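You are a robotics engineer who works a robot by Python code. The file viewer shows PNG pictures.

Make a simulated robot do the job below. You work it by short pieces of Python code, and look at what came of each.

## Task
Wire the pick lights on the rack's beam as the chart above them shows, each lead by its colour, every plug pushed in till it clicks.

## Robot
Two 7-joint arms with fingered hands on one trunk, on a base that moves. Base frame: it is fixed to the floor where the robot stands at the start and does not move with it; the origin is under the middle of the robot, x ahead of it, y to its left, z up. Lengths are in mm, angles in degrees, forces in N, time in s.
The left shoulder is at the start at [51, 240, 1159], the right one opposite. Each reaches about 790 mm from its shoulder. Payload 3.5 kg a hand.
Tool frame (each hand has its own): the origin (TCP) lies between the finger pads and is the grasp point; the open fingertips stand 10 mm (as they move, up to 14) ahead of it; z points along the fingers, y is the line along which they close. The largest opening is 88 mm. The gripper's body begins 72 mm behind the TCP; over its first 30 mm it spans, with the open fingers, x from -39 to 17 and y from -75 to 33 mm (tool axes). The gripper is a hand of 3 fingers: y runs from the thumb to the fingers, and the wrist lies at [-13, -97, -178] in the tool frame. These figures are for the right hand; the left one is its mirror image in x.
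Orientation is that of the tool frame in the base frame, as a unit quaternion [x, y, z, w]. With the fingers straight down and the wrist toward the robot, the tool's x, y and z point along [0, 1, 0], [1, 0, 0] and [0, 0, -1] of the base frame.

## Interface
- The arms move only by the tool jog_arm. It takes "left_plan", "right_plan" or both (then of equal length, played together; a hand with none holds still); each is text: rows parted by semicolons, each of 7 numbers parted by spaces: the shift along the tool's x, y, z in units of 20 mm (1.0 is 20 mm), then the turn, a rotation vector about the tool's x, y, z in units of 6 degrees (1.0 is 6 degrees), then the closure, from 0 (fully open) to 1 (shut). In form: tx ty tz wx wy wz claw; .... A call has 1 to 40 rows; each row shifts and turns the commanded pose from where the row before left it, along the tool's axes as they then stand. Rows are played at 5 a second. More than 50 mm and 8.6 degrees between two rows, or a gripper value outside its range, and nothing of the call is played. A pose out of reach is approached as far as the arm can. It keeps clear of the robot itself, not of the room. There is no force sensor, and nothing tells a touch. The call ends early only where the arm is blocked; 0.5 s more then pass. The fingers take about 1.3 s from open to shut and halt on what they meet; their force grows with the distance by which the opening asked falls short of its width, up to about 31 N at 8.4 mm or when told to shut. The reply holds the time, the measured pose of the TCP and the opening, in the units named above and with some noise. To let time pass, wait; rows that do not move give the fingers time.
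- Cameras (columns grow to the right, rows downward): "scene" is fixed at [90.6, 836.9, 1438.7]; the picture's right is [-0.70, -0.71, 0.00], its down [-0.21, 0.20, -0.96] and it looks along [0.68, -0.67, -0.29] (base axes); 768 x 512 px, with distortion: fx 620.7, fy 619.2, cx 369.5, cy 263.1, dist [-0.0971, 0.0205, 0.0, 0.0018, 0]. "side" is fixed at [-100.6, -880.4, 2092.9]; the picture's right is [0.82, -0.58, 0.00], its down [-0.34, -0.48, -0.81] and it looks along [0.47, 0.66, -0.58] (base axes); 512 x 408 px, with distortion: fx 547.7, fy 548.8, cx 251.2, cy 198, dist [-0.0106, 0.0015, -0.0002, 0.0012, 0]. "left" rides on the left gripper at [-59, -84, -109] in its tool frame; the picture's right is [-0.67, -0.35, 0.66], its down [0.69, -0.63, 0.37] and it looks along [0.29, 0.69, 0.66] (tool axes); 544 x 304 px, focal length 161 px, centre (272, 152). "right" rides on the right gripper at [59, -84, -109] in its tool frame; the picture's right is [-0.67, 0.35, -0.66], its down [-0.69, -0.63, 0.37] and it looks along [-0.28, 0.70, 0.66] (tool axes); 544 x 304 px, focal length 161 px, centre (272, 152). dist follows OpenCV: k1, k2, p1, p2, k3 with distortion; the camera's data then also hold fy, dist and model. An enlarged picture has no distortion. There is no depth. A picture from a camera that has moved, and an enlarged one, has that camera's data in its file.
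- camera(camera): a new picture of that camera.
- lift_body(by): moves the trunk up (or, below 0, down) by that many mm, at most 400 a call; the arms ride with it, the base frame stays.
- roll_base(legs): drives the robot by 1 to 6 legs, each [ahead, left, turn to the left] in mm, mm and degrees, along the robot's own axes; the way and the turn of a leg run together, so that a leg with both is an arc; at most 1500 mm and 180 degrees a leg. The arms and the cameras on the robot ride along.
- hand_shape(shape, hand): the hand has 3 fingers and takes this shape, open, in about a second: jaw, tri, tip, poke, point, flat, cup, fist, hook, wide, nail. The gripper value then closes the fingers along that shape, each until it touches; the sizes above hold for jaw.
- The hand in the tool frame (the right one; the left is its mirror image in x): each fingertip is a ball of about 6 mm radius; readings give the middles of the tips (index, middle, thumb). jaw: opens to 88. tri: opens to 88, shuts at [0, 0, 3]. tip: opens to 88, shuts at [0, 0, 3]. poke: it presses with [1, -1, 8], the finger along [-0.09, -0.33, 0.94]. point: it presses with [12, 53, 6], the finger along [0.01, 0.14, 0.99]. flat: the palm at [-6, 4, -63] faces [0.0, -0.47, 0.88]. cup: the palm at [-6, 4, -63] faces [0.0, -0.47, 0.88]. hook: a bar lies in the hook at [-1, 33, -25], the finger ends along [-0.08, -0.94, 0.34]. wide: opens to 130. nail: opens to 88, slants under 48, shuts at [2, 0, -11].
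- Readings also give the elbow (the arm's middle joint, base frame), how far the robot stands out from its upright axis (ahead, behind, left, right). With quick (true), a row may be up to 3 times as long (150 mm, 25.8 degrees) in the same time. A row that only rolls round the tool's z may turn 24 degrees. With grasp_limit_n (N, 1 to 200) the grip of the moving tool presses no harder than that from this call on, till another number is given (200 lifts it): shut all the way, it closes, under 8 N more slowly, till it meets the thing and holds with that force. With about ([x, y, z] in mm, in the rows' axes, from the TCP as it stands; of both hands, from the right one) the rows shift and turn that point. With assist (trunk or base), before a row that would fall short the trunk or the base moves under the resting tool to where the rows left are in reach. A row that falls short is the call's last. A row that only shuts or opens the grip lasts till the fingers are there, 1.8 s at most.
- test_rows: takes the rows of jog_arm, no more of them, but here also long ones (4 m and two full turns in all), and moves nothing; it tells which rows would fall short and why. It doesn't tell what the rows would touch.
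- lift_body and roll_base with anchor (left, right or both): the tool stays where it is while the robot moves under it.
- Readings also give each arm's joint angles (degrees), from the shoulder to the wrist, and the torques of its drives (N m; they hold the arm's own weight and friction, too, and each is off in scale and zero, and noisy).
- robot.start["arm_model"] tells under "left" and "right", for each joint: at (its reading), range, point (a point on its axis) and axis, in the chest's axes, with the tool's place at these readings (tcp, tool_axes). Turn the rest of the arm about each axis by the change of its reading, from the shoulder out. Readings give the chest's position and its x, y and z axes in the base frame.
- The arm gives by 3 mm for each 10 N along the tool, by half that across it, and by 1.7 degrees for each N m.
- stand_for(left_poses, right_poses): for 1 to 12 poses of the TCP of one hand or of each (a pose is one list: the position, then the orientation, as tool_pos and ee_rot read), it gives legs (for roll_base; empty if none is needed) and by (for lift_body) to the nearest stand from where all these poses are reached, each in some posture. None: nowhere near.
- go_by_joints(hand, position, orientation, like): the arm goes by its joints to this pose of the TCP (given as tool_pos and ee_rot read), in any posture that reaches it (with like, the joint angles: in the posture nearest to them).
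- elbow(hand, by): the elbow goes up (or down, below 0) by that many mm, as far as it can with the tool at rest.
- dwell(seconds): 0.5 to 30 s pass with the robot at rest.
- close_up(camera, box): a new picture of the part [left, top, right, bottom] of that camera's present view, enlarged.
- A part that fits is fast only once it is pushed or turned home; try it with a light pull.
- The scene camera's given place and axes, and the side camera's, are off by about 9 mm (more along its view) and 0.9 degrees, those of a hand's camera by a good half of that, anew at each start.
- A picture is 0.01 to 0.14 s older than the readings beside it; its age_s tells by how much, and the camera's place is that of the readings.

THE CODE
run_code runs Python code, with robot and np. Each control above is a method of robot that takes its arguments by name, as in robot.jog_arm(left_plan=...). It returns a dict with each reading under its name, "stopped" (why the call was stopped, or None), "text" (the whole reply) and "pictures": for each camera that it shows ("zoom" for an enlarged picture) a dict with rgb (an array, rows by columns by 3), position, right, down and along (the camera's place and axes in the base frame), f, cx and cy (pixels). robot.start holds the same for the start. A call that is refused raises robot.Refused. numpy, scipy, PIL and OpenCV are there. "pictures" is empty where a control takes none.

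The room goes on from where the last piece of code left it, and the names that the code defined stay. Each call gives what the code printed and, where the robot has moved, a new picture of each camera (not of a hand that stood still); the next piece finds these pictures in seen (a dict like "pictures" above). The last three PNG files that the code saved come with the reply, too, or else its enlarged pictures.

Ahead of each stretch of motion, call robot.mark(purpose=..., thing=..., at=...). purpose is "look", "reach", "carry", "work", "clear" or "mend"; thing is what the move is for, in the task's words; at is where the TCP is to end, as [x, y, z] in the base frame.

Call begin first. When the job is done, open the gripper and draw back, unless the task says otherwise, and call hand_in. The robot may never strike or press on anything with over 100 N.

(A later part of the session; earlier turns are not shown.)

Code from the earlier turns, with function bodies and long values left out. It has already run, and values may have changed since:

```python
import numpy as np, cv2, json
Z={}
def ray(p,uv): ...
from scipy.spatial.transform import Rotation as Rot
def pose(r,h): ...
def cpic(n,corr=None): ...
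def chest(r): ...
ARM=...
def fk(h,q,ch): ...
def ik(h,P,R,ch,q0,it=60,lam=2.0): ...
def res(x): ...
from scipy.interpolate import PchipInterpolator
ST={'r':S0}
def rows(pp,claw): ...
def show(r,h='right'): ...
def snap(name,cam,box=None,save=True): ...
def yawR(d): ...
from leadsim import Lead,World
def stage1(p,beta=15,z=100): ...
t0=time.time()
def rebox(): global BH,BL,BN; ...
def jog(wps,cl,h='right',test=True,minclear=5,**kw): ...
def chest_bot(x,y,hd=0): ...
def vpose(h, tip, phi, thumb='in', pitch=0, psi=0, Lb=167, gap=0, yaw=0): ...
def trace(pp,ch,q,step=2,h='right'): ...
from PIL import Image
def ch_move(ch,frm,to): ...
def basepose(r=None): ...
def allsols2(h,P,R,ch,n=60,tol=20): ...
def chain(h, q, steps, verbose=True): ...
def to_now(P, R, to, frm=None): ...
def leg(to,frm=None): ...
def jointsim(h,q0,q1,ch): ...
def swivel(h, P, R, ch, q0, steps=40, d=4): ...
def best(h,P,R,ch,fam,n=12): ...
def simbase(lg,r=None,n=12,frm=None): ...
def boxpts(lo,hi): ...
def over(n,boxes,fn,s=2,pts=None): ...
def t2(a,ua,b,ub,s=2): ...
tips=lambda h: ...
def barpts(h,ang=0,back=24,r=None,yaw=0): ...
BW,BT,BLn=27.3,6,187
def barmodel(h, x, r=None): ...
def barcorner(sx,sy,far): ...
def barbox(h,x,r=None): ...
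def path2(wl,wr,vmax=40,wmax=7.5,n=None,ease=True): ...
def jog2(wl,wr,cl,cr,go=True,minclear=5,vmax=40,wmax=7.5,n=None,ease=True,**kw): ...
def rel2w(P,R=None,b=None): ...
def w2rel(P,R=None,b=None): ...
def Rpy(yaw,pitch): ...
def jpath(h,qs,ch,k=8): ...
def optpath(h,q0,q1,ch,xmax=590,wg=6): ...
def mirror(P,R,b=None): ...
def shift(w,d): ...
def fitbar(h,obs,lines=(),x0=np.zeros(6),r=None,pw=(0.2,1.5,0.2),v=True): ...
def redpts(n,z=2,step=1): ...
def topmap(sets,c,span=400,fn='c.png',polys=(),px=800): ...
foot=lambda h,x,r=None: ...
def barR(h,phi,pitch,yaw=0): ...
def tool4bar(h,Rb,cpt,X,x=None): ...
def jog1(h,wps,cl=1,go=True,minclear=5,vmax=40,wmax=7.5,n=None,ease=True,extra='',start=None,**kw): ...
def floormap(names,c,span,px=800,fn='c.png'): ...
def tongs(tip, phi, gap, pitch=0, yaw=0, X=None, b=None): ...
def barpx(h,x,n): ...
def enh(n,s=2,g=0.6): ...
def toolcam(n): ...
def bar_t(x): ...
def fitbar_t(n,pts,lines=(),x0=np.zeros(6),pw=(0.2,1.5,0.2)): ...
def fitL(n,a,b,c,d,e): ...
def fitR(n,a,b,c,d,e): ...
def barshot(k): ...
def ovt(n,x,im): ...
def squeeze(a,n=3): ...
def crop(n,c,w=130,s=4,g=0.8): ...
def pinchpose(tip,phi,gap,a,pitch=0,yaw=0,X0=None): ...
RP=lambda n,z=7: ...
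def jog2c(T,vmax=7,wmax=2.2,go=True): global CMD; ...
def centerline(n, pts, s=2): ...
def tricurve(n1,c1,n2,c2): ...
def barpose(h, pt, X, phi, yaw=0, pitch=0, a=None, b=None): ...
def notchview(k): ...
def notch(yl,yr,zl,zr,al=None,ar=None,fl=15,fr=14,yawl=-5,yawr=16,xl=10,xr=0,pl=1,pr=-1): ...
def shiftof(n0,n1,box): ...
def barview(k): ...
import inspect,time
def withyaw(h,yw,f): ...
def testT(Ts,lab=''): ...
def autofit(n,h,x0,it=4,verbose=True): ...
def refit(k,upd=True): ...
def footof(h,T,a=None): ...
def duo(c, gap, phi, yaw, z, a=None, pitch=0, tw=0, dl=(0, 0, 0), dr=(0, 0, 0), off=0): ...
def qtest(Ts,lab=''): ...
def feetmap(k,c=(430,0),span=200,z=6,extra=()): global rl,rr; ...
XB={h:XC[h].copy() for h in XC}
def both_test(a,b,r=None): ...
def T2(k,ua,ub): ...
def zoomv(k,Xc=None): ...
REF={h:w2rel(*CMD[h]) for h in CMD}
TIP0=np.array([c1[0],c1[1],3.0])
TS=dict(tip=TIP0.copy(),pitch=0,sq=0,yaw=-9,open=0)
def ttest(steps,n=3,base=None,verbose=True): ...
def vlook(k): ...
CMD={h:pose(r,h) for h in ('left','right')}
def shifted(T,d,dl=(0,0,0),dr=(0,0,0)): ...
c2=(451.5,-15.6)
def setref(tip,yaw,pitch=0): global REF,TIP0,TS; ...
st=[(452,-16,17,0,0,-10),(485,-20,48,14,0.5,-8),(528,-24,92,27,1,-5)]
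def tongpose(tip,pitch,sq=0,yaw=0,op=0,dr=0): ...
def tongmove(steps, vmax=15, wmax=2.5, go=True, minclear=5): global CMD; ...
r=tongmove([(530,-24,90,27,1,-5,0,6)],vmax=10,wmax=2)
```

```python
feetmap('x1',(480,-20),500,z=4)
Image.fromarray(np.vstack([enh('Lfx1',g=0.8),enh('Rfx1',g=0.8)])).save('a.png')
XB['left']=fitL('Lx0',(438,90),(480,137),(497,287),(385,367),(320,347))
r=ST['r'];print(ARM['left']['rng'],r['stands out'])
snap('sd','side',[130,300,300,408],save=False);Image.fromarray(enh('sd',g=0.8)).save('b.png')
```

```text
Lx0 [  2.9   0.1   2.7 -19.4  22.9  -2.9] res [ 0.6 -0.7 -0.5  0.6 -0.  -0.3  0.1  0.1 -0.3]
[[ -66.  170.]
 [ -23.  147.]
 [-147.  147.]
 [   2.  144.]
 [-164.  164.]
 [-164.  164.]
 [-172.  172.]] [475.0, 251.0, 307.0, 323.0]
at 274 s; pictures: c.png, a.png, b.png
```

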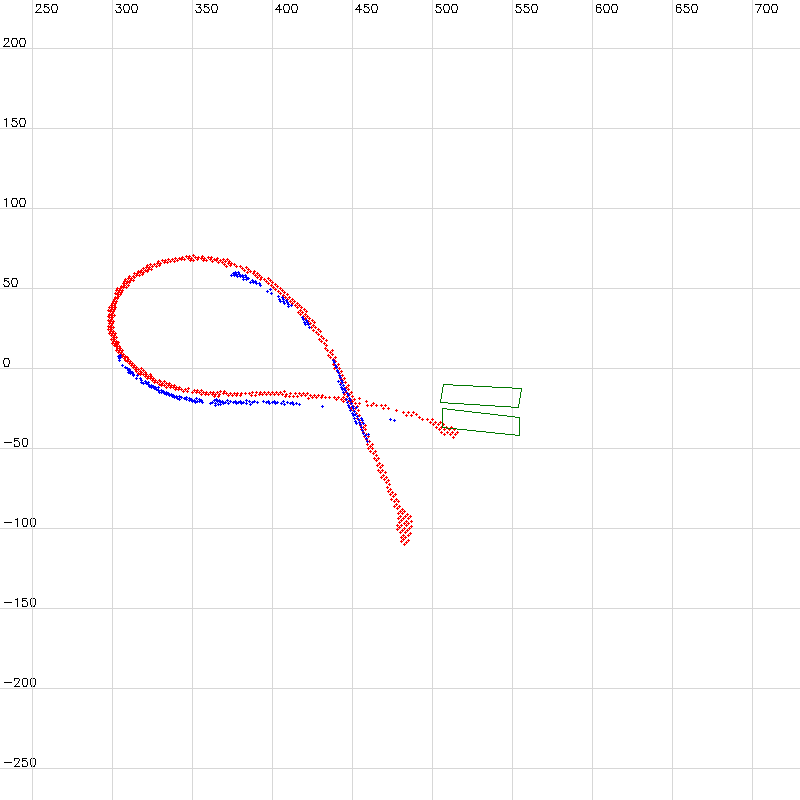

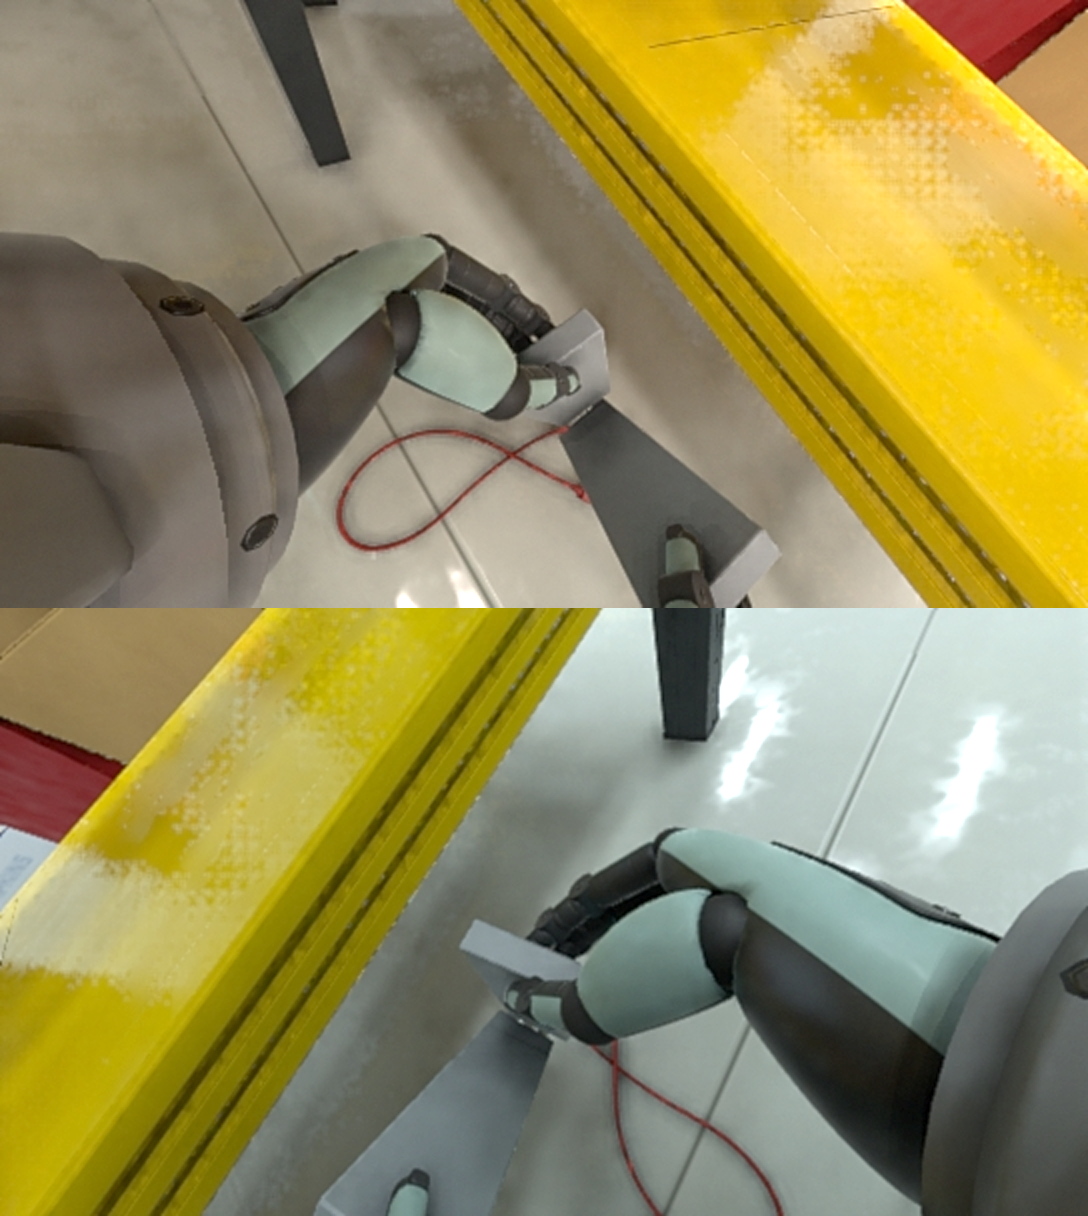

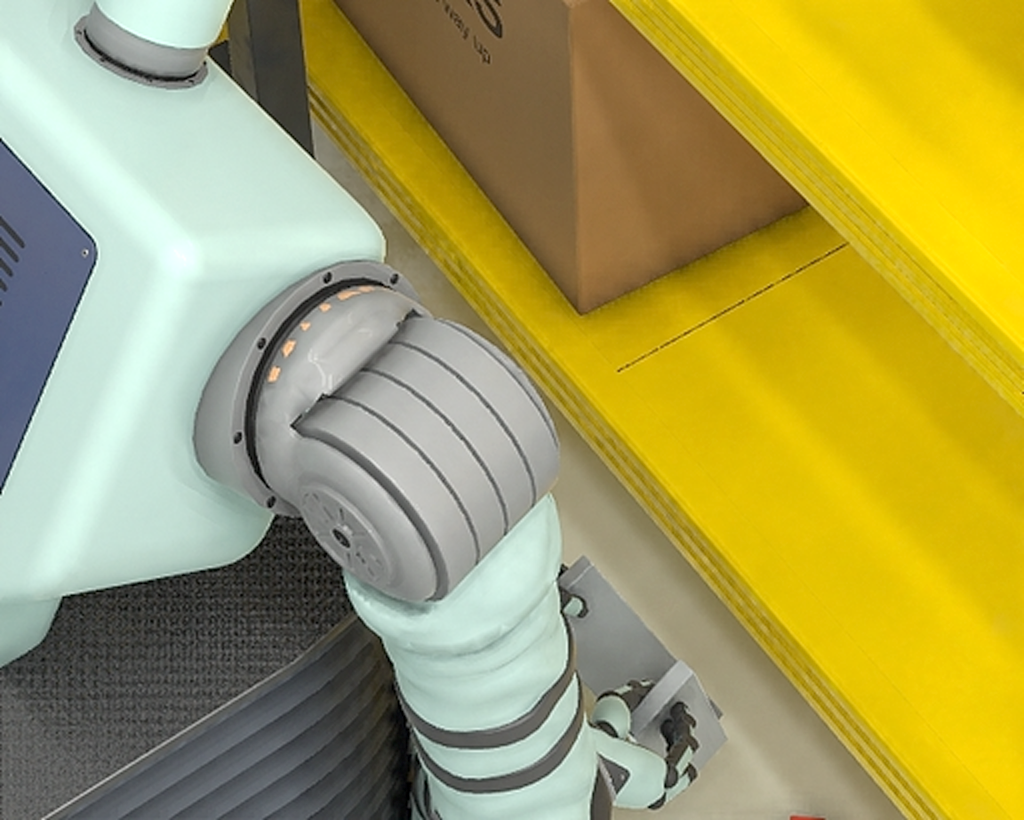

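```python
snap('sc2','scene',[380,300,620,460],save=False);snap('sd2','side',[140,190,260,286],save=False)
Image.fromarray(Z['sc2']['rgb']).save('a.png');Image.fromarray(Z['sd2']['rgb']).save('b.png')
```

```text
at 274 s; pictures: a.png, b.png
```

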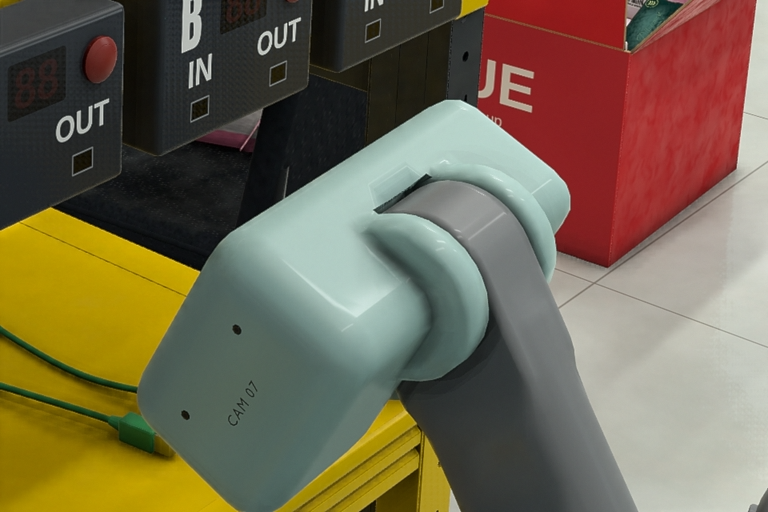

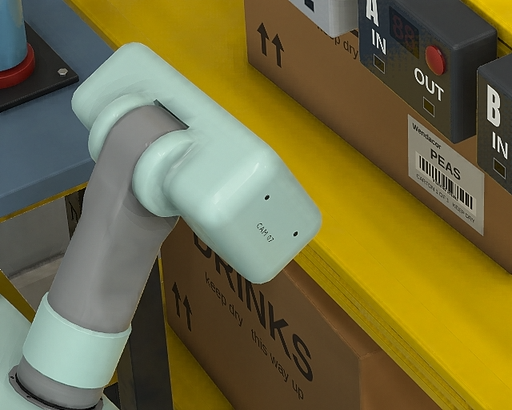

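```python
o,d=ray(cpic('sc2'),(138,398));print([ (o+d*(y-o[1])/d[1]).round() for y in (340,370)])
o,d=ray(cpic('sd2'),(322,222));print([ (o+d*(y-o[1])/d[1]).round() for y in (150,180)])
from scipy.interpolate import splprep,splev
def mklead(pts,zs,n=28,EI=1e-4,mp=0.008):
    P=np.c_[np.array(pts,float),zs];tck,u=splprep(P.T,s=0);X=np.array(splev(np.linspace(0,1,2000),tck)).T;s=np.r_[0,np.cumsum(np.linalg.norm(np.diff(X,axis=0),axis=1))]
    C=np.stack([np.interp(np.linspace(0,s[-1],n+1),s,X[:,k]) for k in range(3)],1)
    def fr(d):
        d=np.r_[d[:2],0];d/=np.linalg.norm(d);return np.stack([d,np.cross([0,0,1],d),[0,0,1]],1)
    RA,RB=fr(X[0]-X[20]),fr(X[-1]-X[-20]);print('len',s[-1]);return Lead(C,RA,RB,EI=EI,mp=mp)
pts=[(478,-92),(463,-55),(450,-21),(425,28),(390,59),(350,69),(312,58),(299,28),(312,-3),(350,-16),(400,-17),(450,-21),(490,-31),(524,-47)]
zs=[7.5,7.5,7.2,5,2.4,2.4,2.4,2.4,2.4,2.4,2.4,2.4,5,7.5]
import copy
L0=mklead(pts,zs);print(PC.min(0),PC.max(0))
def drag(L,pathpts,half=(27,6),mu=.5,v=80,h=0.01):
    L=copy.deepcopy(L);W=World([L],[((0,0,0),(1,1,1))],mu=mu,muc=.4,r=.0024)
    for a,b in zip(pathpts,pathpts[1:]):
        a,b=np.array(a,float),np.array(b,float);n=int(np.linalg.norm(b-a)/v/h)+1
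        for i in range(n):
            c=a+(b-a)*(i+1)/n;W.boxes=[(np.r_[c-half,-5]*1e-3,np.r_[c+half,100]*1e-3)];W.step(h)
    for i in range(30):W.step(h)
    return L
def dense(L):
    N=L.N*1e3;return np.vstack([np.linspace(a,b,12) for a,b in zip(N,N[1:])])
t0=time.time();res=[]
for end in ((200,30),(200,100),(200,-50)):
    L=drag(L0,[(365,25),(325,28),end]);res.append(L);print(time.time()-t0,L.N[0]*1e3,L.N[-1]*1e3)
topmap([(dense(L0),(0,0,0))]+[(dense(L),c) for L,c in zip(res,((255,0,0),(0,160,0),(0,0,255)))],(370,0),500)
```

```text
[array([ 516.,  340., 1051.]), array([ 490.,  370., 1075.])]
[array([ 513.,  150., 1076.]), array([ 531.,  180., 1046.])]
len 549.2840539045286
Traceback (most recent call last):
  File "code199", line 13, in <module>
    L0=mklead(pts,zs);print(PC.min(0),PC.max(0))
                            ^^
NameError: name 'PC' is not defined
at 274 s; pictures: none, as the robot has not moved
```

```python
import copy
L0=mklead(pts,zs)
def drag(L,pathpts,half=(27,6),mu=.5,v=80,h=0.01):
    L=copy.deepcopy(L);W=World([L],[((0,0,0),(1,1,1))],mu=mu,muc=.4,r=.0024)
    for a,b in zip(pathpts,pathpts[1:]):
        a,b=np.array(a,float),np.array(b,float);n=int(np.linalg.norm(b-a)/v/h)+1
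        for i in range(n):
            c=a+(b-a)*(i+1)/n;W.boxes=[(np.r_[c-half,-5]*1e-3,np.r_[c+half,100]*1e-3)];W.step(h)
    for i in range(30):W.step(h)
    return L
def dense(L):
    N=L.N*1e3;return np.vstack([np.linspace(a,b,12) for a,b in zip(N,N[1:])])
t0=time.time();res=[]
for end in ((200,30),(200,100),(200,-50)):
    L=drag(L0,[(365,25),(335,28),end]);res.append(L);print(time.time()-t0,L.N[0]*1e3,L.N[-1]*1e3)
topmap([(dense(L0),(0,0,0))]+[(dense(L),c) for L,c in zip(res,((255,0,0),(0,160,0),(0,0,255)))],(370,0),500)
```

```text
len 549.2840539045286
0.9013421535491943 [440.  -74.3   7.5] [442.1 -38.6   7.5]
1.8247137069702148 [417.7 -53.    7.5] [420.9 -23.6   7.5]
2.758188486099243 [459.  -95.2   7.5] [443.2 -49.5   7.5]
at 274 s; pictures: c.png
```

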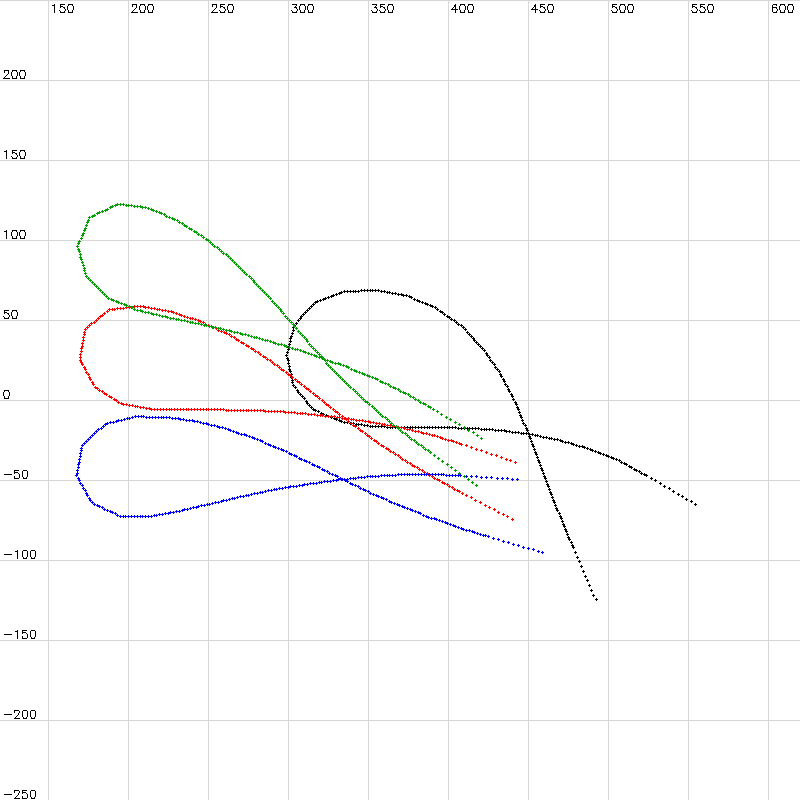

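```python
XB['right']=fitbar_t('Rx0',[((1,1,0),(511,97)),((1,-1,0),(473,163)),((-1,-1,1),(724,386))],[((1,-1,0),(1,-1,1),(540,252)),((1,-1,0),(1,-1,1),(572,297)),((1,-1,1),(-1,-1,1),(670,357))],x0=np.array([-1,0,1,-20,-35,0.]))
XS={h:XB[h].copy() for h in XB}
def fam(h,T,q3s=(-10,-20,-30,-40,-50,-60)):
    r=ST['r'];ch=chest(r);out=[]
    for q3 in q3s:
        q=np.array([40,0,q3,40,150,45,-40.])
        for k in range(10):
            q[2]=q3;q[4]=min(q[4],160);q,ok=ik(h,*T[h],ch,q)
        pts=fk(h,q,ch)[2];out.append('%s%s e%s'%('' if ok else 'X',np.round(q).astype(int),w2rel(pts[3])[:2].round().astype(int)))
    return out
DZ={'left':-3.3,'right':-1.5}
for psi in (4,8,12):
    XB['left'][4]=psi;XB['right'][4]=-psi;XB['left'][5]=XB['right'][5]=0
    for x in (390,410):
        T=duo((x,0),6,14,0,4,a=-20)
        print(psi,x,*fam('left',T,(-15,-30,-45)),sep=' | ')
XB={h:XS[h].copy() for h in XS}
```

```text
Rx0 [ -1.6  -0.1  -0.5 -21.1 -35.2  -4.4] res [-0.2  0.5  0.2 -0.5  0.1 -0.7 -0.1  0.4 -0.9]
4 | 390 | [ 34  -7 -15  45 148  56 -67] e[201 181] | [ 36  -1 -30  45 157  58 -59] e[215 202] | [ 38   2 -37  45 162  58 -55] e[224 211]
4 | 410 | [ 38  -6 -15  40 150  55 -66] e[224 179] | [ 40  -1 -30  40 160  56 -59] e[236 197] | [ 41   0 -33  40 162  57 -58] e[239 200]
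8 | 390 | [ 31  -7 -15  46 144  53 -62] e[190 180] | [ 34  -1 -30  46 153  55 -53] e[204 203] | [ 38   4 -44  47 161  56 -45] e[222 221]
8 | 410 | [ 36  -7 -15  42 147  52 -61] e[212 179] | [ 38  -1 -30  42 156  54 -53] e[224 199] | [ 40   2 -40  42 162  55 -48] e[235 210]
12 | 390 | [ 29  -8 -15  47 140  49 -56] e[180 179] | [ 32  -2 -30  47 148  52 -47] e[194 203] | [ 36   4 -45  47 156  54 -38] e[214 222]
12 | 410 | [ 34  -7 -15  43 142  48 -55] e[201 179] | [ 36  -2 -30  43 151  51 -47] e[214 199] | [ 40   3 -45  44 159  53 -38] e[232 215]
at 274 s; pictures: none, as the robot has not moved
```

```python
RO={'left':np.array([BW,BT,163.]),'right':np.array([-BW,BT,163.])}
def standpose(h,X,psi,pitch,phi=16,a=-10):
    s=1 if h=='left' else -1
    return withyaw(h,s*psi,lambda:barpose(h,RO[h],X,phi,0,pitch,a))
XB['left'][5]=-1.5;XB['right'][5]=-1
Ta={'left':standpose('left',(450,60,50),21,16),'right':standpose('right',(450,-70,50),32,14)}
Tb={'left':standpose('left',(388,114,10),20,0),'right':standpose('right',(392,-78,12),31,0)}
for h in Tb:print(footof(h,Tb).round())
testT([Ta,Tb])
robot.mark(purpose='mend',thing='red lead on the floor: straighten the bars in the grips',at=[float(v) for v in Tb['left'][0]])
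r=jog2c([Ta,Tb],vmax=22,wmax=4)
if r:
    XB['left'][3]=XB['right'][3]=-10;XB['left'][4]=20;XB['right'][4]=-31
    barview('x2');feetmap('x2',(450,0),400,z=4)
```

```text
[[379. 140.   7.]
 [380. 128.   9.]
 [434. 129.   6.]
 [434. 140.   5.]]
[[ 433. -108.    6.]
 [ 433.  -96.    7.]
 [ 379.  -95.   12.]
 [ 378. -107.   10.]]
 6 rows; room (62, 3, 'bench', 'L', 6) hand-hand 35 margin 22 qL [ 27.  10. -32.  59. 142.  55. -41.] qR [ 37.  12. -60.  50. 138.  61.  -4.]
     OK
10 rows; room (62, 3, 'bench', 'L', 9) hand-hand 35 margin 22 qL [ 27.  10. -32.  59. 142.  55. -41.] qR [ 37.  12. -60.  50. 138.  61.  -4.]
t 276.3 stopped None | left [563.7 419.7 172.8] open 9.9 q [27.1, 10.6, -33.5, 59.2, 142.5, 55.6, -39.9] elbow [312.9, 508.9, 566.2] clear (59, 3, 'bench')
t 276.3 stopped None | right [590.2 146.3 174.9] open 10.0 q [36.6, 13.0, -60.9, 52.4, 137.9, 61.6, -3.8] elbow [404.2, -12.9, 566.3] clear (97, 15, 'low')
   err left [ 0.7 -0.1 -1.3] [ 0.2 -0.2 -0. ] [[-4.1, 9.9, 1.9], [9.4, 9.6, 3.3], [-0.2, -11.8, 1.7]] [2.59, 0.67, 0.9, 2.82, -0.22, -0.02, 0.1]
   err right [-1.1 -0.4  2. ] [ 0.5  0.4 -0.2] [[4.0, 10.9, 1.9], [-9.8, 11.0, 3.0], [1.3, -11.0, 2.2]] [5.88, -0.1, 0.66, 2.21, -0.4, 0.12, -0.06]
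at 276 s; pictures: scene, right, left, side, a.png, b.png, c.png
```

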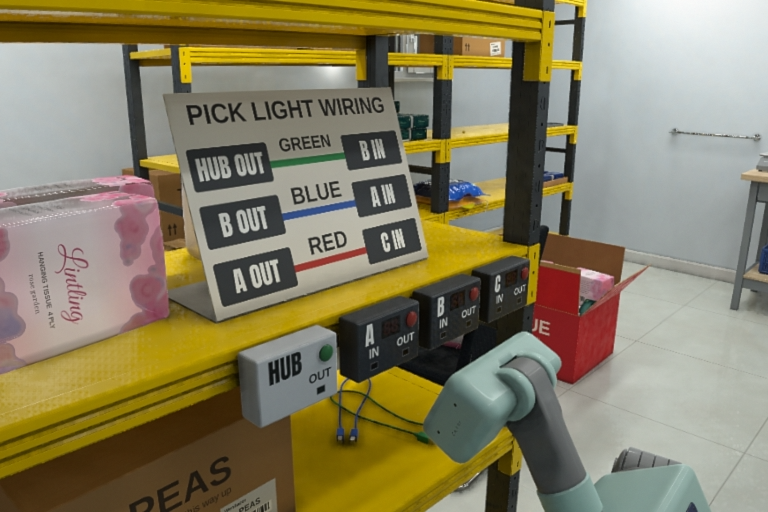

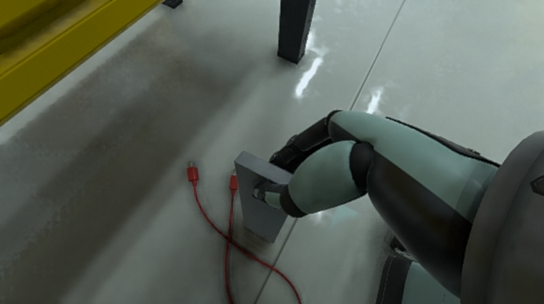

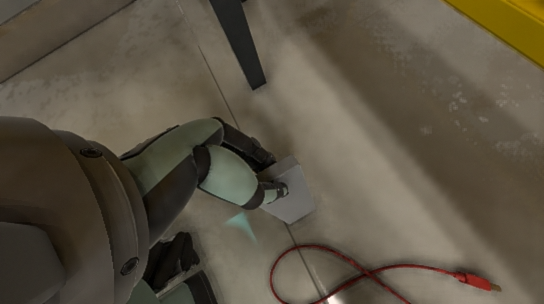

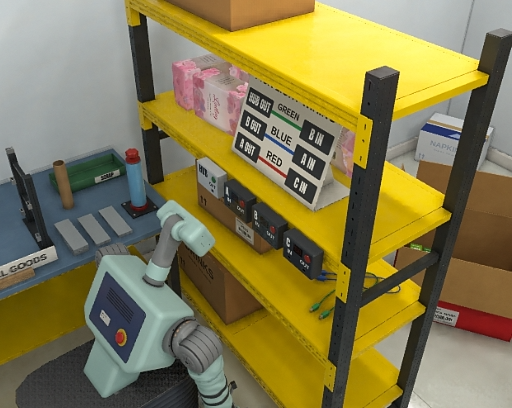

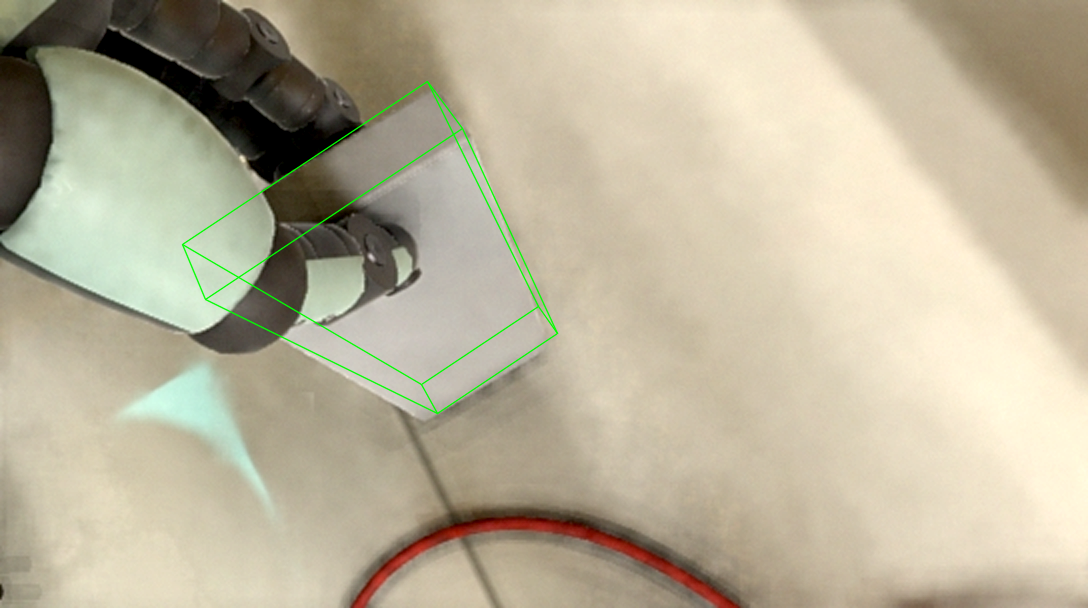

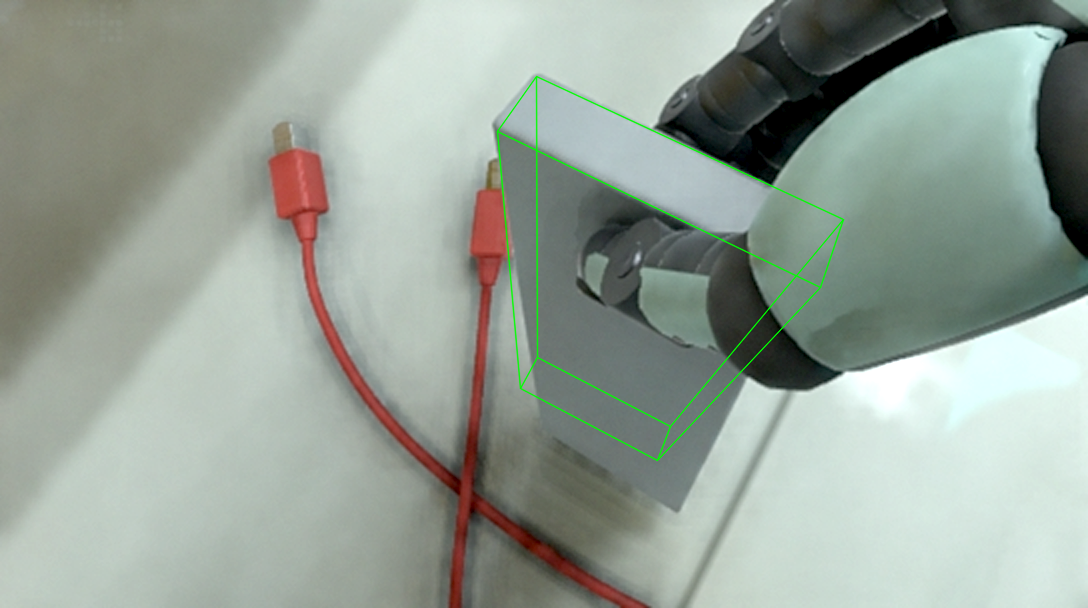

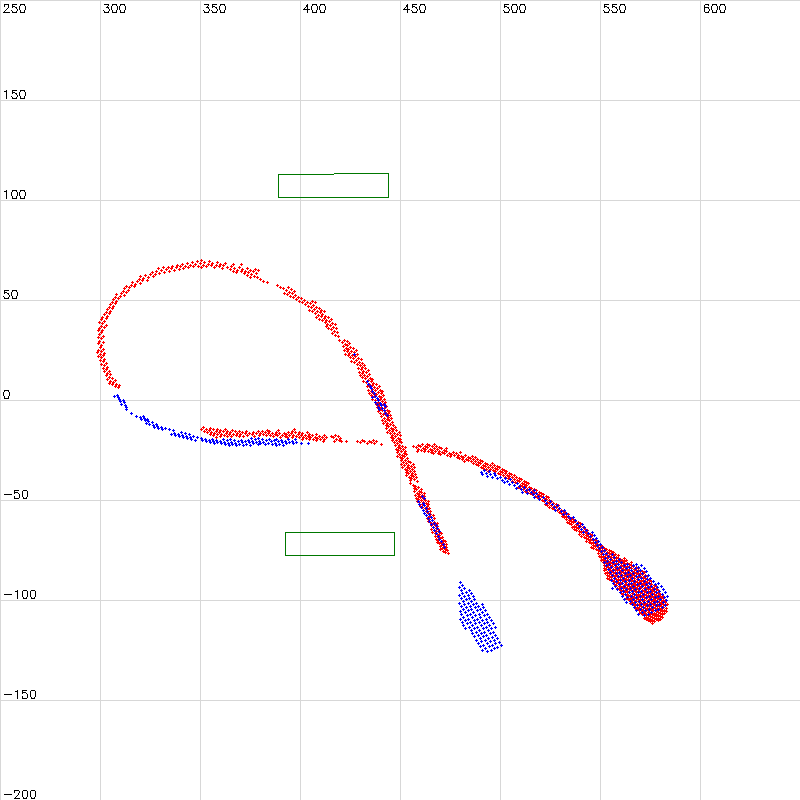

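```python
XB['left']=fitL('Lx2',(434,86),(472,137),(551,340),(424,423),(320,362))
XB['right']=fitR('Rx2',(535,71),(493,124),(541,430),(677,513),(720,427))
for h in ('left','right'):print(h,[w2rel(x).round(1) for x in foot(h,XB[h])])
p0={'left':XB['left'][4],'right':-XB['right'][4]};A0={h:XB[h][3] for h in XB}
XP={'left':(388,114,-5.5),'right':(388,-78,-4.5)}
Ts=[{h:standpose(h,XP[h],p0[h],0,a=A0[h]) for h in XP}]
for u in np.linspace(0,1,7)[1:]:
    Ts.append({h:standpose(h,XP[h],p0[h]*(1-u)+(-1)*u,13*u**2,a=A0[h]) for h in XP})
testT(Ts)
r=jog2c(Ts,vmax=7,wmax=3)
if r:
    XB['left'][4]=1;XB['right'][4]=-1
    barview('x3')
```

```text
Lx2 [  3.3  -0.7   3.7 -10.1  21.7  -1.3] res [ 0.7  0.8 -0.8 -1.1 -1.5  1.3  1.5 -1.3  0.1]
Rx2 [ -2.1   0.1   1.5  -7.9 -35.7   4.3] res [-0.3  1.2 -0.  -1.2 -0.3 -0.2 -0.1 -0.2  0.8]
left [array([438.9, 100.6,  10.8]), array([439. , 112.2,   7.5]), array([384.4, 112.9,   8.8]), array([384.4, 101.4,  12.1])]
right [array([379.4, -55.2,  22.2]), array([378.6, -66.5,  18.1]), array([432.9, -68.4,  12.9]), array([433.7, -57.1,  16.9])]
 6 rows; room (56, 3, 'bench', 'L', 6) hand-hand 137 margin 10 qL [ 27.  12. -36.  59. 149.  57. -50.] qR [ 38.  15. -62.  54. 154.  64. -33.]
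     OK
14 rows; room (56, 3, 'bench', 'L', 12) hand-hand 138 margin 9 qL [ 27.  12. -36.  59. 149.  57. -50.] qR [ 38.  15. -63.  54. 155.  64. -32.]
t 279.6 stopped None | left [529.5 417.3 162.9] open 10.0 q [26.0, 12.5, -36.1, 60.3, 148.9, 57.6, -50.8] elbow [305.7, 518.5, 568.1] clear (55, 3, 'bench')
t 279.6 stopped None | right [552.2 141.2 162.7] open 9.8 q [32.9, 13.0, -52.3, 56.4, 148.5, 63.2, -39.2] elbow [388.2, -18.8, 563.9] clear (99, 15, 'low')
   err left [ 1.4 -0.3  1.6] [ 0.2 -0.1  0.1] [[-4.8, 9.3, 3.0], [8.7, 9.2, 3.3], [-1.2, -12.3, 2.8]] [0.71, -0.28, 0.17, 1.46, 0.46, -0.02, -0.03]
   err right [-0.1 -1.9  2.2] [ 0.4  0.4 -0.1] [[3.7, 9.4, 3.0], [-8.4, 10.7, 3.2], [-2.2, -11.3, 1.9]] [4.45, -0.8, 0.09, 1.96, -0.17, -0.05, 0.01]
at 280 s; pictures: scene, right, left, side, a.png, b.png
```

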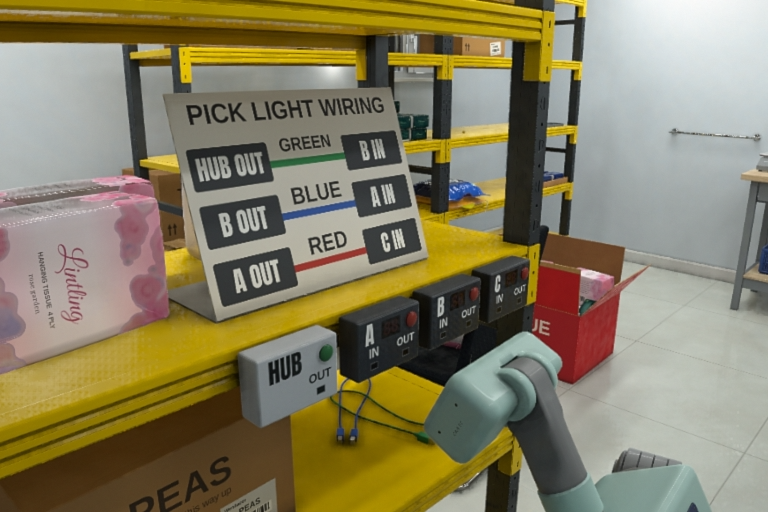

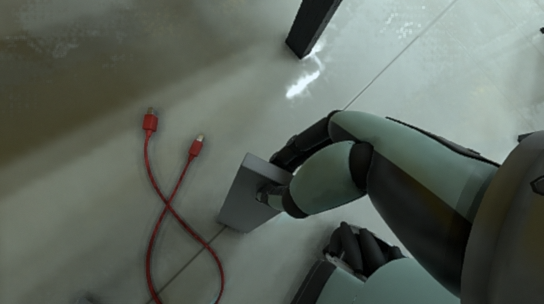

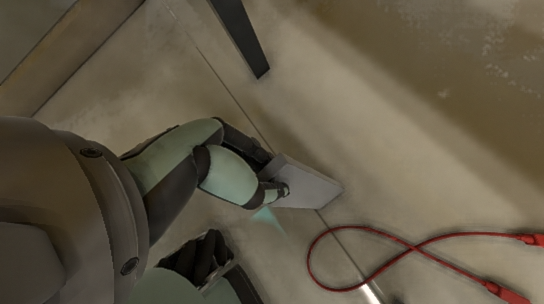

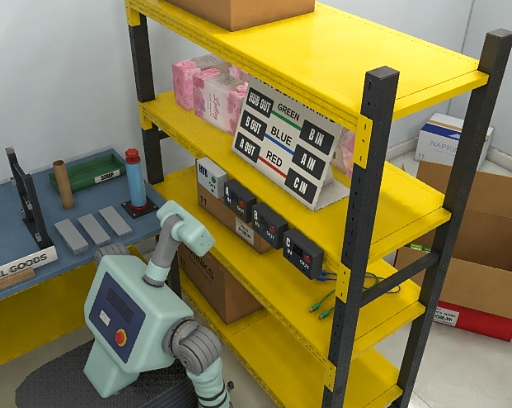

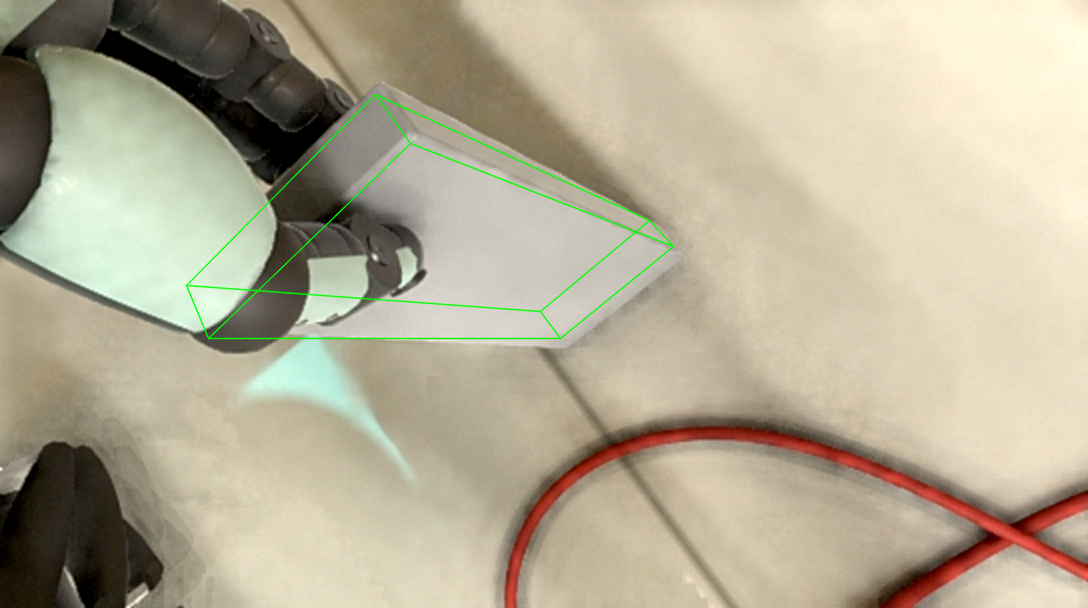

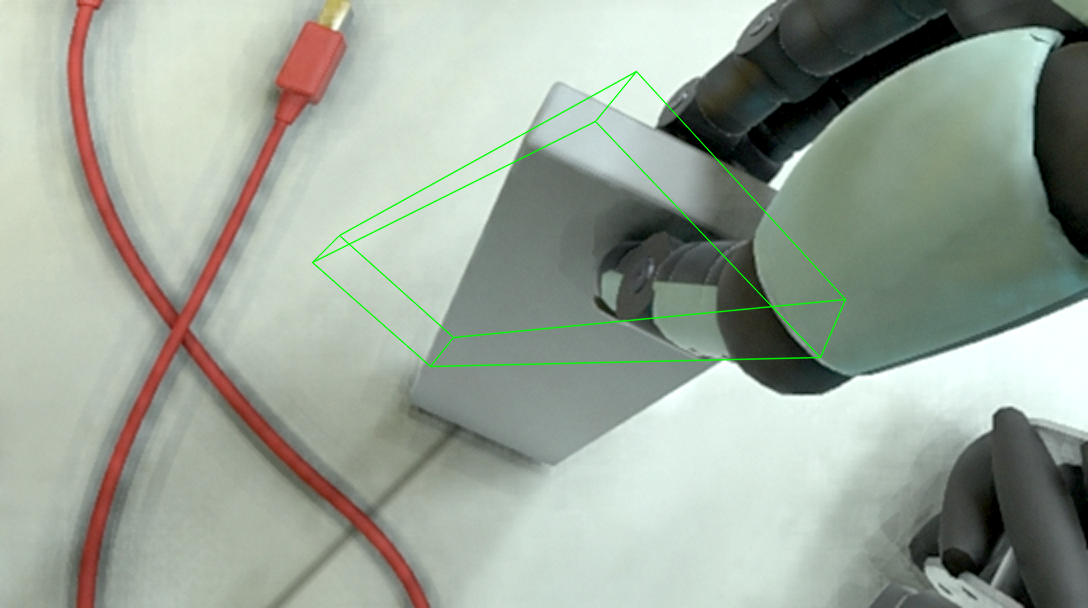

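```python
XB['left']=fitL('Lx3',(382,82),(414,134),(686,252),(567,347),(320,339))
XB['right']=fitR('Rx3',(556,80),(523,140),(406,397),(551,466),(690,377))
for h in ('left','right'):print(h,[w2rel(x).round(1) for x in foot(h,XB[h])])
print(w2rel(CMD['right'][0]))
```

```text
Lx3 [ 1.5 -1.   3.5 -8.6  1.2 -1.7] res [-0.9  1.5  0.6 -0.9 -1.1  0.6  1.1 -0.2  1.5]
Rx3 [ -2.4  -0.2   3.   -2.8 -19.9  -5.2] res [-0.5  1.   0.4 -1.2  0.3  0.6 -0.5 -0.9  0.6]
left [array([437.6,  97.5,  11.6]), array([438.3, 109. ,   8.1]), array([384.7, 109.3,  -2.2]), array([383.9,  97.9,   1.3])]
right [array([328.6, -71.2,   6.4]), array([331.6, -82.1,   2.5]), array([383.9, -66.7,  -0.2]), array([380.9, -55.8,   3.7])]
[ 380.2 -118.7  160.5]
at 280 s; pictures: none, as the robot has not moved
```

```python
p0=-XB['right'][4];aR=XB['right'][3]
L_up={'left':standpose('left',(380,100,14),1.2,12,a=XB['left'][3])}
X=(385,-82,-6.5)
Ts=[{'left':standpose('left',(386,112,8),1.2,12,a=XB['left'][3]),'right':standpose('right',(365,-82,8),p0,0,a=aR,phi=18)},
    {**L_up,'right':standpose('right',(385,-82,5),p0,0,a=aR,phi=18)},{**L_up,'right':standpose('right',X,p0,0,a=aR,phi=18)}]
for u in np.linspace(0,1,6)[1:]:
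    Ts.append({**L_up,'right':standpose('right',X,p0*(1-u)+(-1)*u,13*u**2,a=aR,phi=18)})
testT(Ts)
r=jog2c(Ts,vmax=9,wmax=3)
if r:
    XB['right'][4]=-1
    barview('x4')
```

```text
6 rows; room (55, 3, 'bench', 'L', 2) hand-hand 128 margin 11 qL [ 24.  12. -38.  66. 143.  64. -50.] qR [ 34.  10. -49.  52. 151.  67. -38.]
     OK
17 rows; room (55, 3, 'bench', 'L', 3) hand-hand 128 margin 11 qL [ 24.  12. -38.  66. 143.  64. -50.] qR [ 34.  10. -49.  52. 151.  67. -38.]
t 283.3 stopped None | left [521.1 403.1 179.7] open 8.6 q [23.3, 12.1, -37.5, 67.1, 143.3, 64.5, -50.9] elbow [293.6, 516.6, 566.2] clear (56, 3, 'bench')
t 283.3 stopped None | right [551.9 132.1 159. ] open 10.1 q [33.5, 11.3, -48.7, 55.0, 150.6, 68.6, -38.9] elbow [386.3, -8.7, 562.8] clear (85, 15, 'low')
   err left [-1.2  0.3 -0.5] [0.5 0.1 0.1] [[-5.5, 9.5, 2.6], [10.6, 8.8, 3.6], [-1.2, -12.3, 2.8]] [1.89, 0.21, 0.81, 2.63, -0.17, -0.09, 0.11]
   err right [ 1.4 -0.5  0.7] [ 0.2  0.1 -0.1] [[3.7, 9.4, 3.0], [-9.5, 10.1, 2.9], [0.4, -11.5, 2.3]] [4.62, -0.15, 0.04, 2.52, -0.11, -0.04, -0.09]
at 283 s; pictures: scene, right, left, side, a.png, b.png
```

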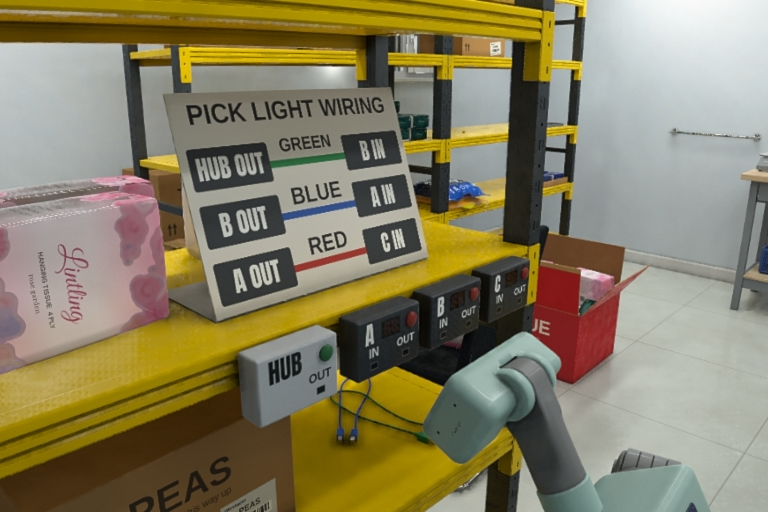

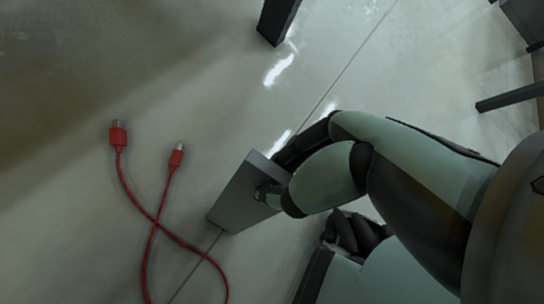

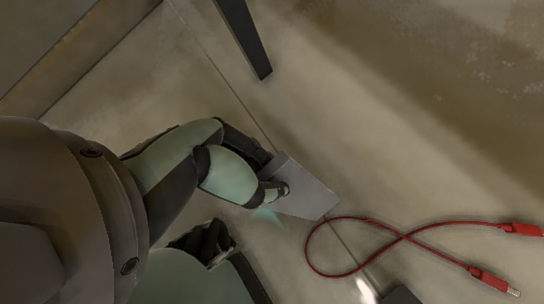

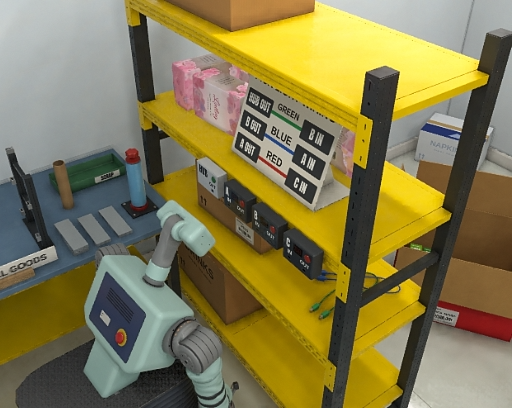

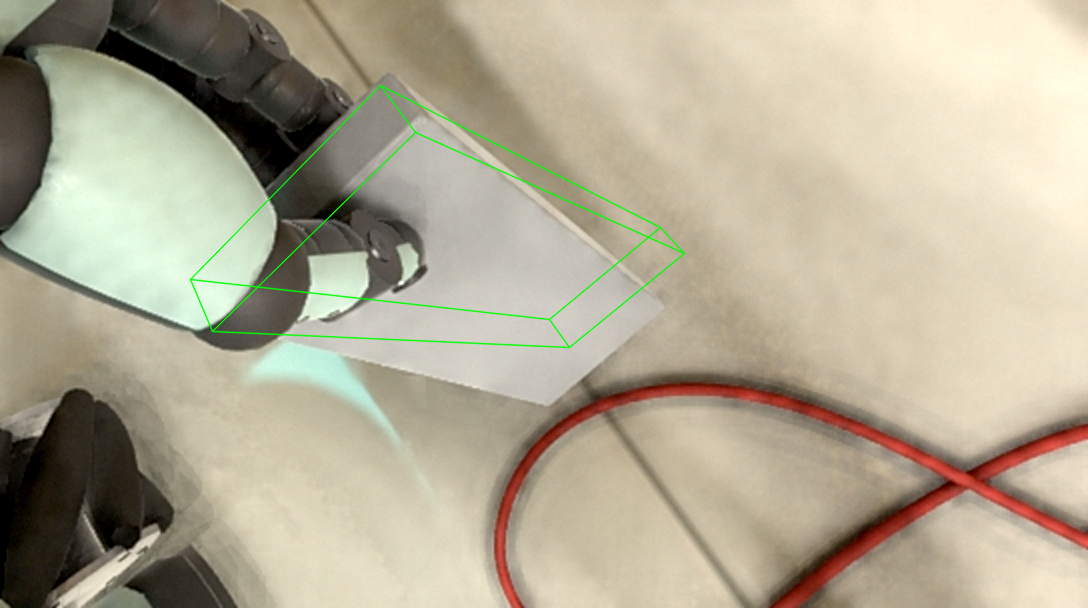

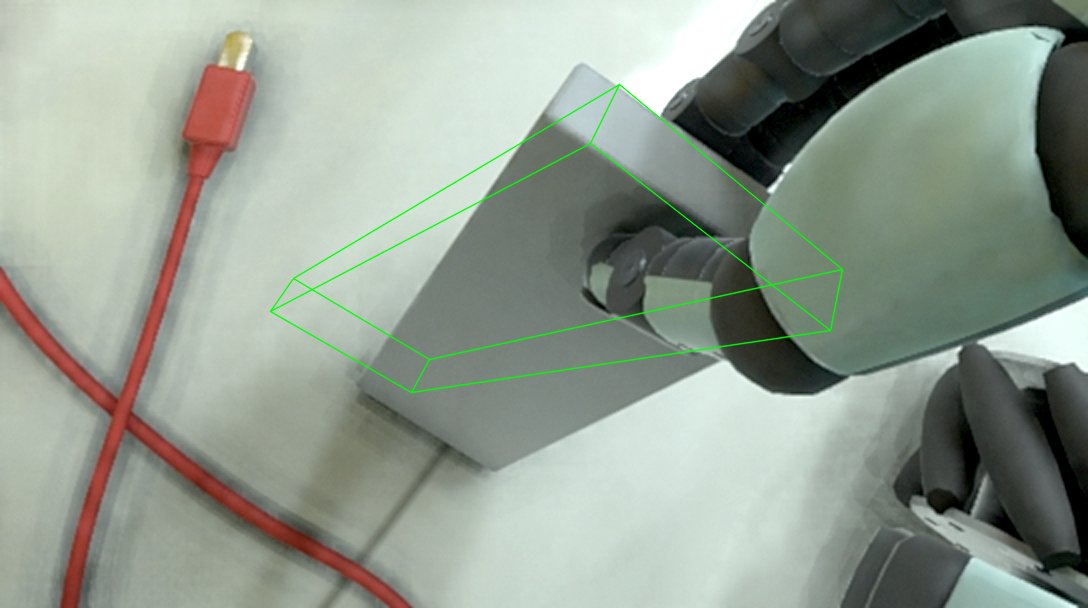

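```python
XB['left']=fitL('Lx4',(390,72),(421,117),(665,307),(548,407),(320,350))
XB['right']=fitR('Rx4',(581,62),(543,116),(357,384),(494,472),(690,367))
for h in ('left','right'):print(h,[w2rel(x).round(1) for x in foot(h,XB[h])])
P,R=CMD['right'];O=P+R@(np.array([0,0,3])+XB['right'][:3]);nrm=R@Rot.from_rotvec(XB['right'][3:],degrees=True).as_matrix()[:,1]
def rotabout(T,O,ax,deg):
    G=Rot.from_rotvec(ax*np.radians(deg)).as_matrix();return O+G@(T[0]-O),G@T[1]
for dg in (-13,):
    wps=[rotabout((P+[0,0,-1.5],R),O+[0,0,-1.5],nrm,d) for d in np.linspace(0,dg,5)[1:]]
    Rb=R@Rot.from_rotvec(XB['right'][3:],degrees=True).as_matrix();print(np.degrees(Rot.from_matrix(wps[-1][1].T@Rb).as_rotvec()))
    Ts=[{'left':CMD['left'],'right':w} for w in wps];testT(Ts)
```

```text
Lx4 [ 2.3 -0.7  3.6 -4.7  7.3 -5.1] res [-1.1  1.1  0.7 -0.8 -0.6  0.9  0.6 -0.6  0.9]
Rx4 [ -1.5   0.5   3.6  -0.9 -14.5   0.2] res [-1.2  1.1  0.6 -1.7 -0.3  0.6  0.  -1.2  1.6]
left [array([412.7,  77.6,  25.9]), array([412.9,  88.9,  21.7]), array([358.5,  88.3,  17. ]), array([358.3,  77.1,  21.2])]
right [array([342.4, -64.7,   4. ]), array([342.3, -76. ,  -0.3]), array([396.8, -75.4,  -3.3]), array([397. , -64.2,   0.9])]
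[-0.9 -1.5  0.1]
 4 rows; room (56, 15, 'low', 'R', 4) hand-hand 128 margin 2 qL [ 24.  12. -37.  66. 143.  64. -50.] qR [ 39.   9. -45.  48. 162.  73. -58.]
     OK
at 283 s; pictures: scene, side
```

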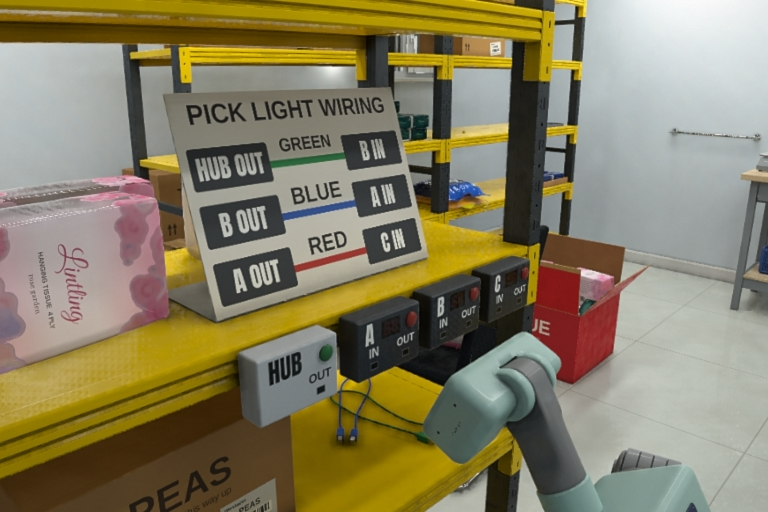

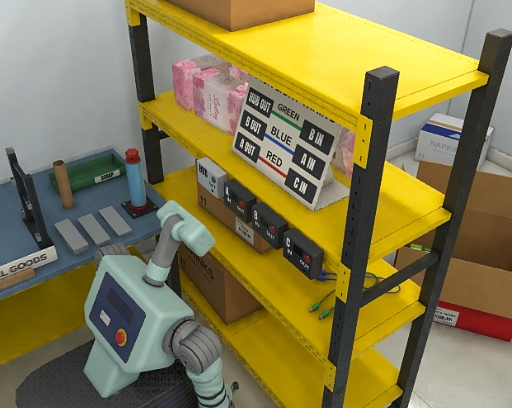

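```python
p0=14.5;aR=-1.5
X=(344,-76,-6.5)
Ts=[{'left':CMD['left'],'right':standpose('right',(344,-76,-2),p0,-1,a=aR,phi=8)},{'left':CMD['left'],'right':standpose('right',X,p0,0,a=aR,phi=8)}]
for u in np.linspace(0,1,5)[1:]:
    Ts.append({'left':CMD['left'],'right':standpose('right',X,p0*(1-u)+0.5*u,3*u,a=aR,phi=8)})
testT(Ts)
r=jog2c(Ts,vmax=9,wmax=3)
if r:
    XB['right'][4]=-1
    barview('x5')
```

```text
5 rows; room (57, 3, 'bench', 'L', 0) hand-hand 54 margin 13 qL [ 24.  12. -37.  66. 143.  64. -50.] qR [ 42.  -2. -51.  36. 146.  81. -45.]
     OK
10 rows; room (57, 3, 'bench', 'L', 0) hand-hand 53 margin 13 qL [ 24.  12. -37.  66. 143.  64. -50.] qR [ 42.  -2. -51.  36. 146.  81. -45.]
t 285.6 stopped None | left [521.1 403.1 179.4] open 8.5 q [23.3, 12.1, -37.5, 67.0, 143.3, 64.4, -50.8] elbow [293.6, 516.6, 566.2] clear (56, 3, 'bench')
t 285.6 stopped None | right [534.2 166.5 165.5] open 10.1 q [40.7, -0.4, -50.7, 40.2, 144.0, 83.5, -46.0] elbow [410.2, 59.7, 569.5] clear (91, 15, 'low')
   err left [-1.2  0.3 -0.8] [0.5 0.1 0.1] [[-5.2, 9.4, 3.0], [8.7, 9.2, 2.7], [0.8, -12.1, 2.2]] [1.38, 0.82, 0.84, 3.07, -0.17, -0.03, 0.1]
   err right [ 0.5 -0.4  1.9] [0.3 0.5 0. ] [[3.7, 9.4, 3.0], [-9.5, 10.1, 2.9], [0.4, -11.5, 2.3]] [4.43, -2.3, -0.14, 1.84, 0.46, 0.19, -0.12]
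at 286 s; pictures: scene, right, side, a.png, b.png
```

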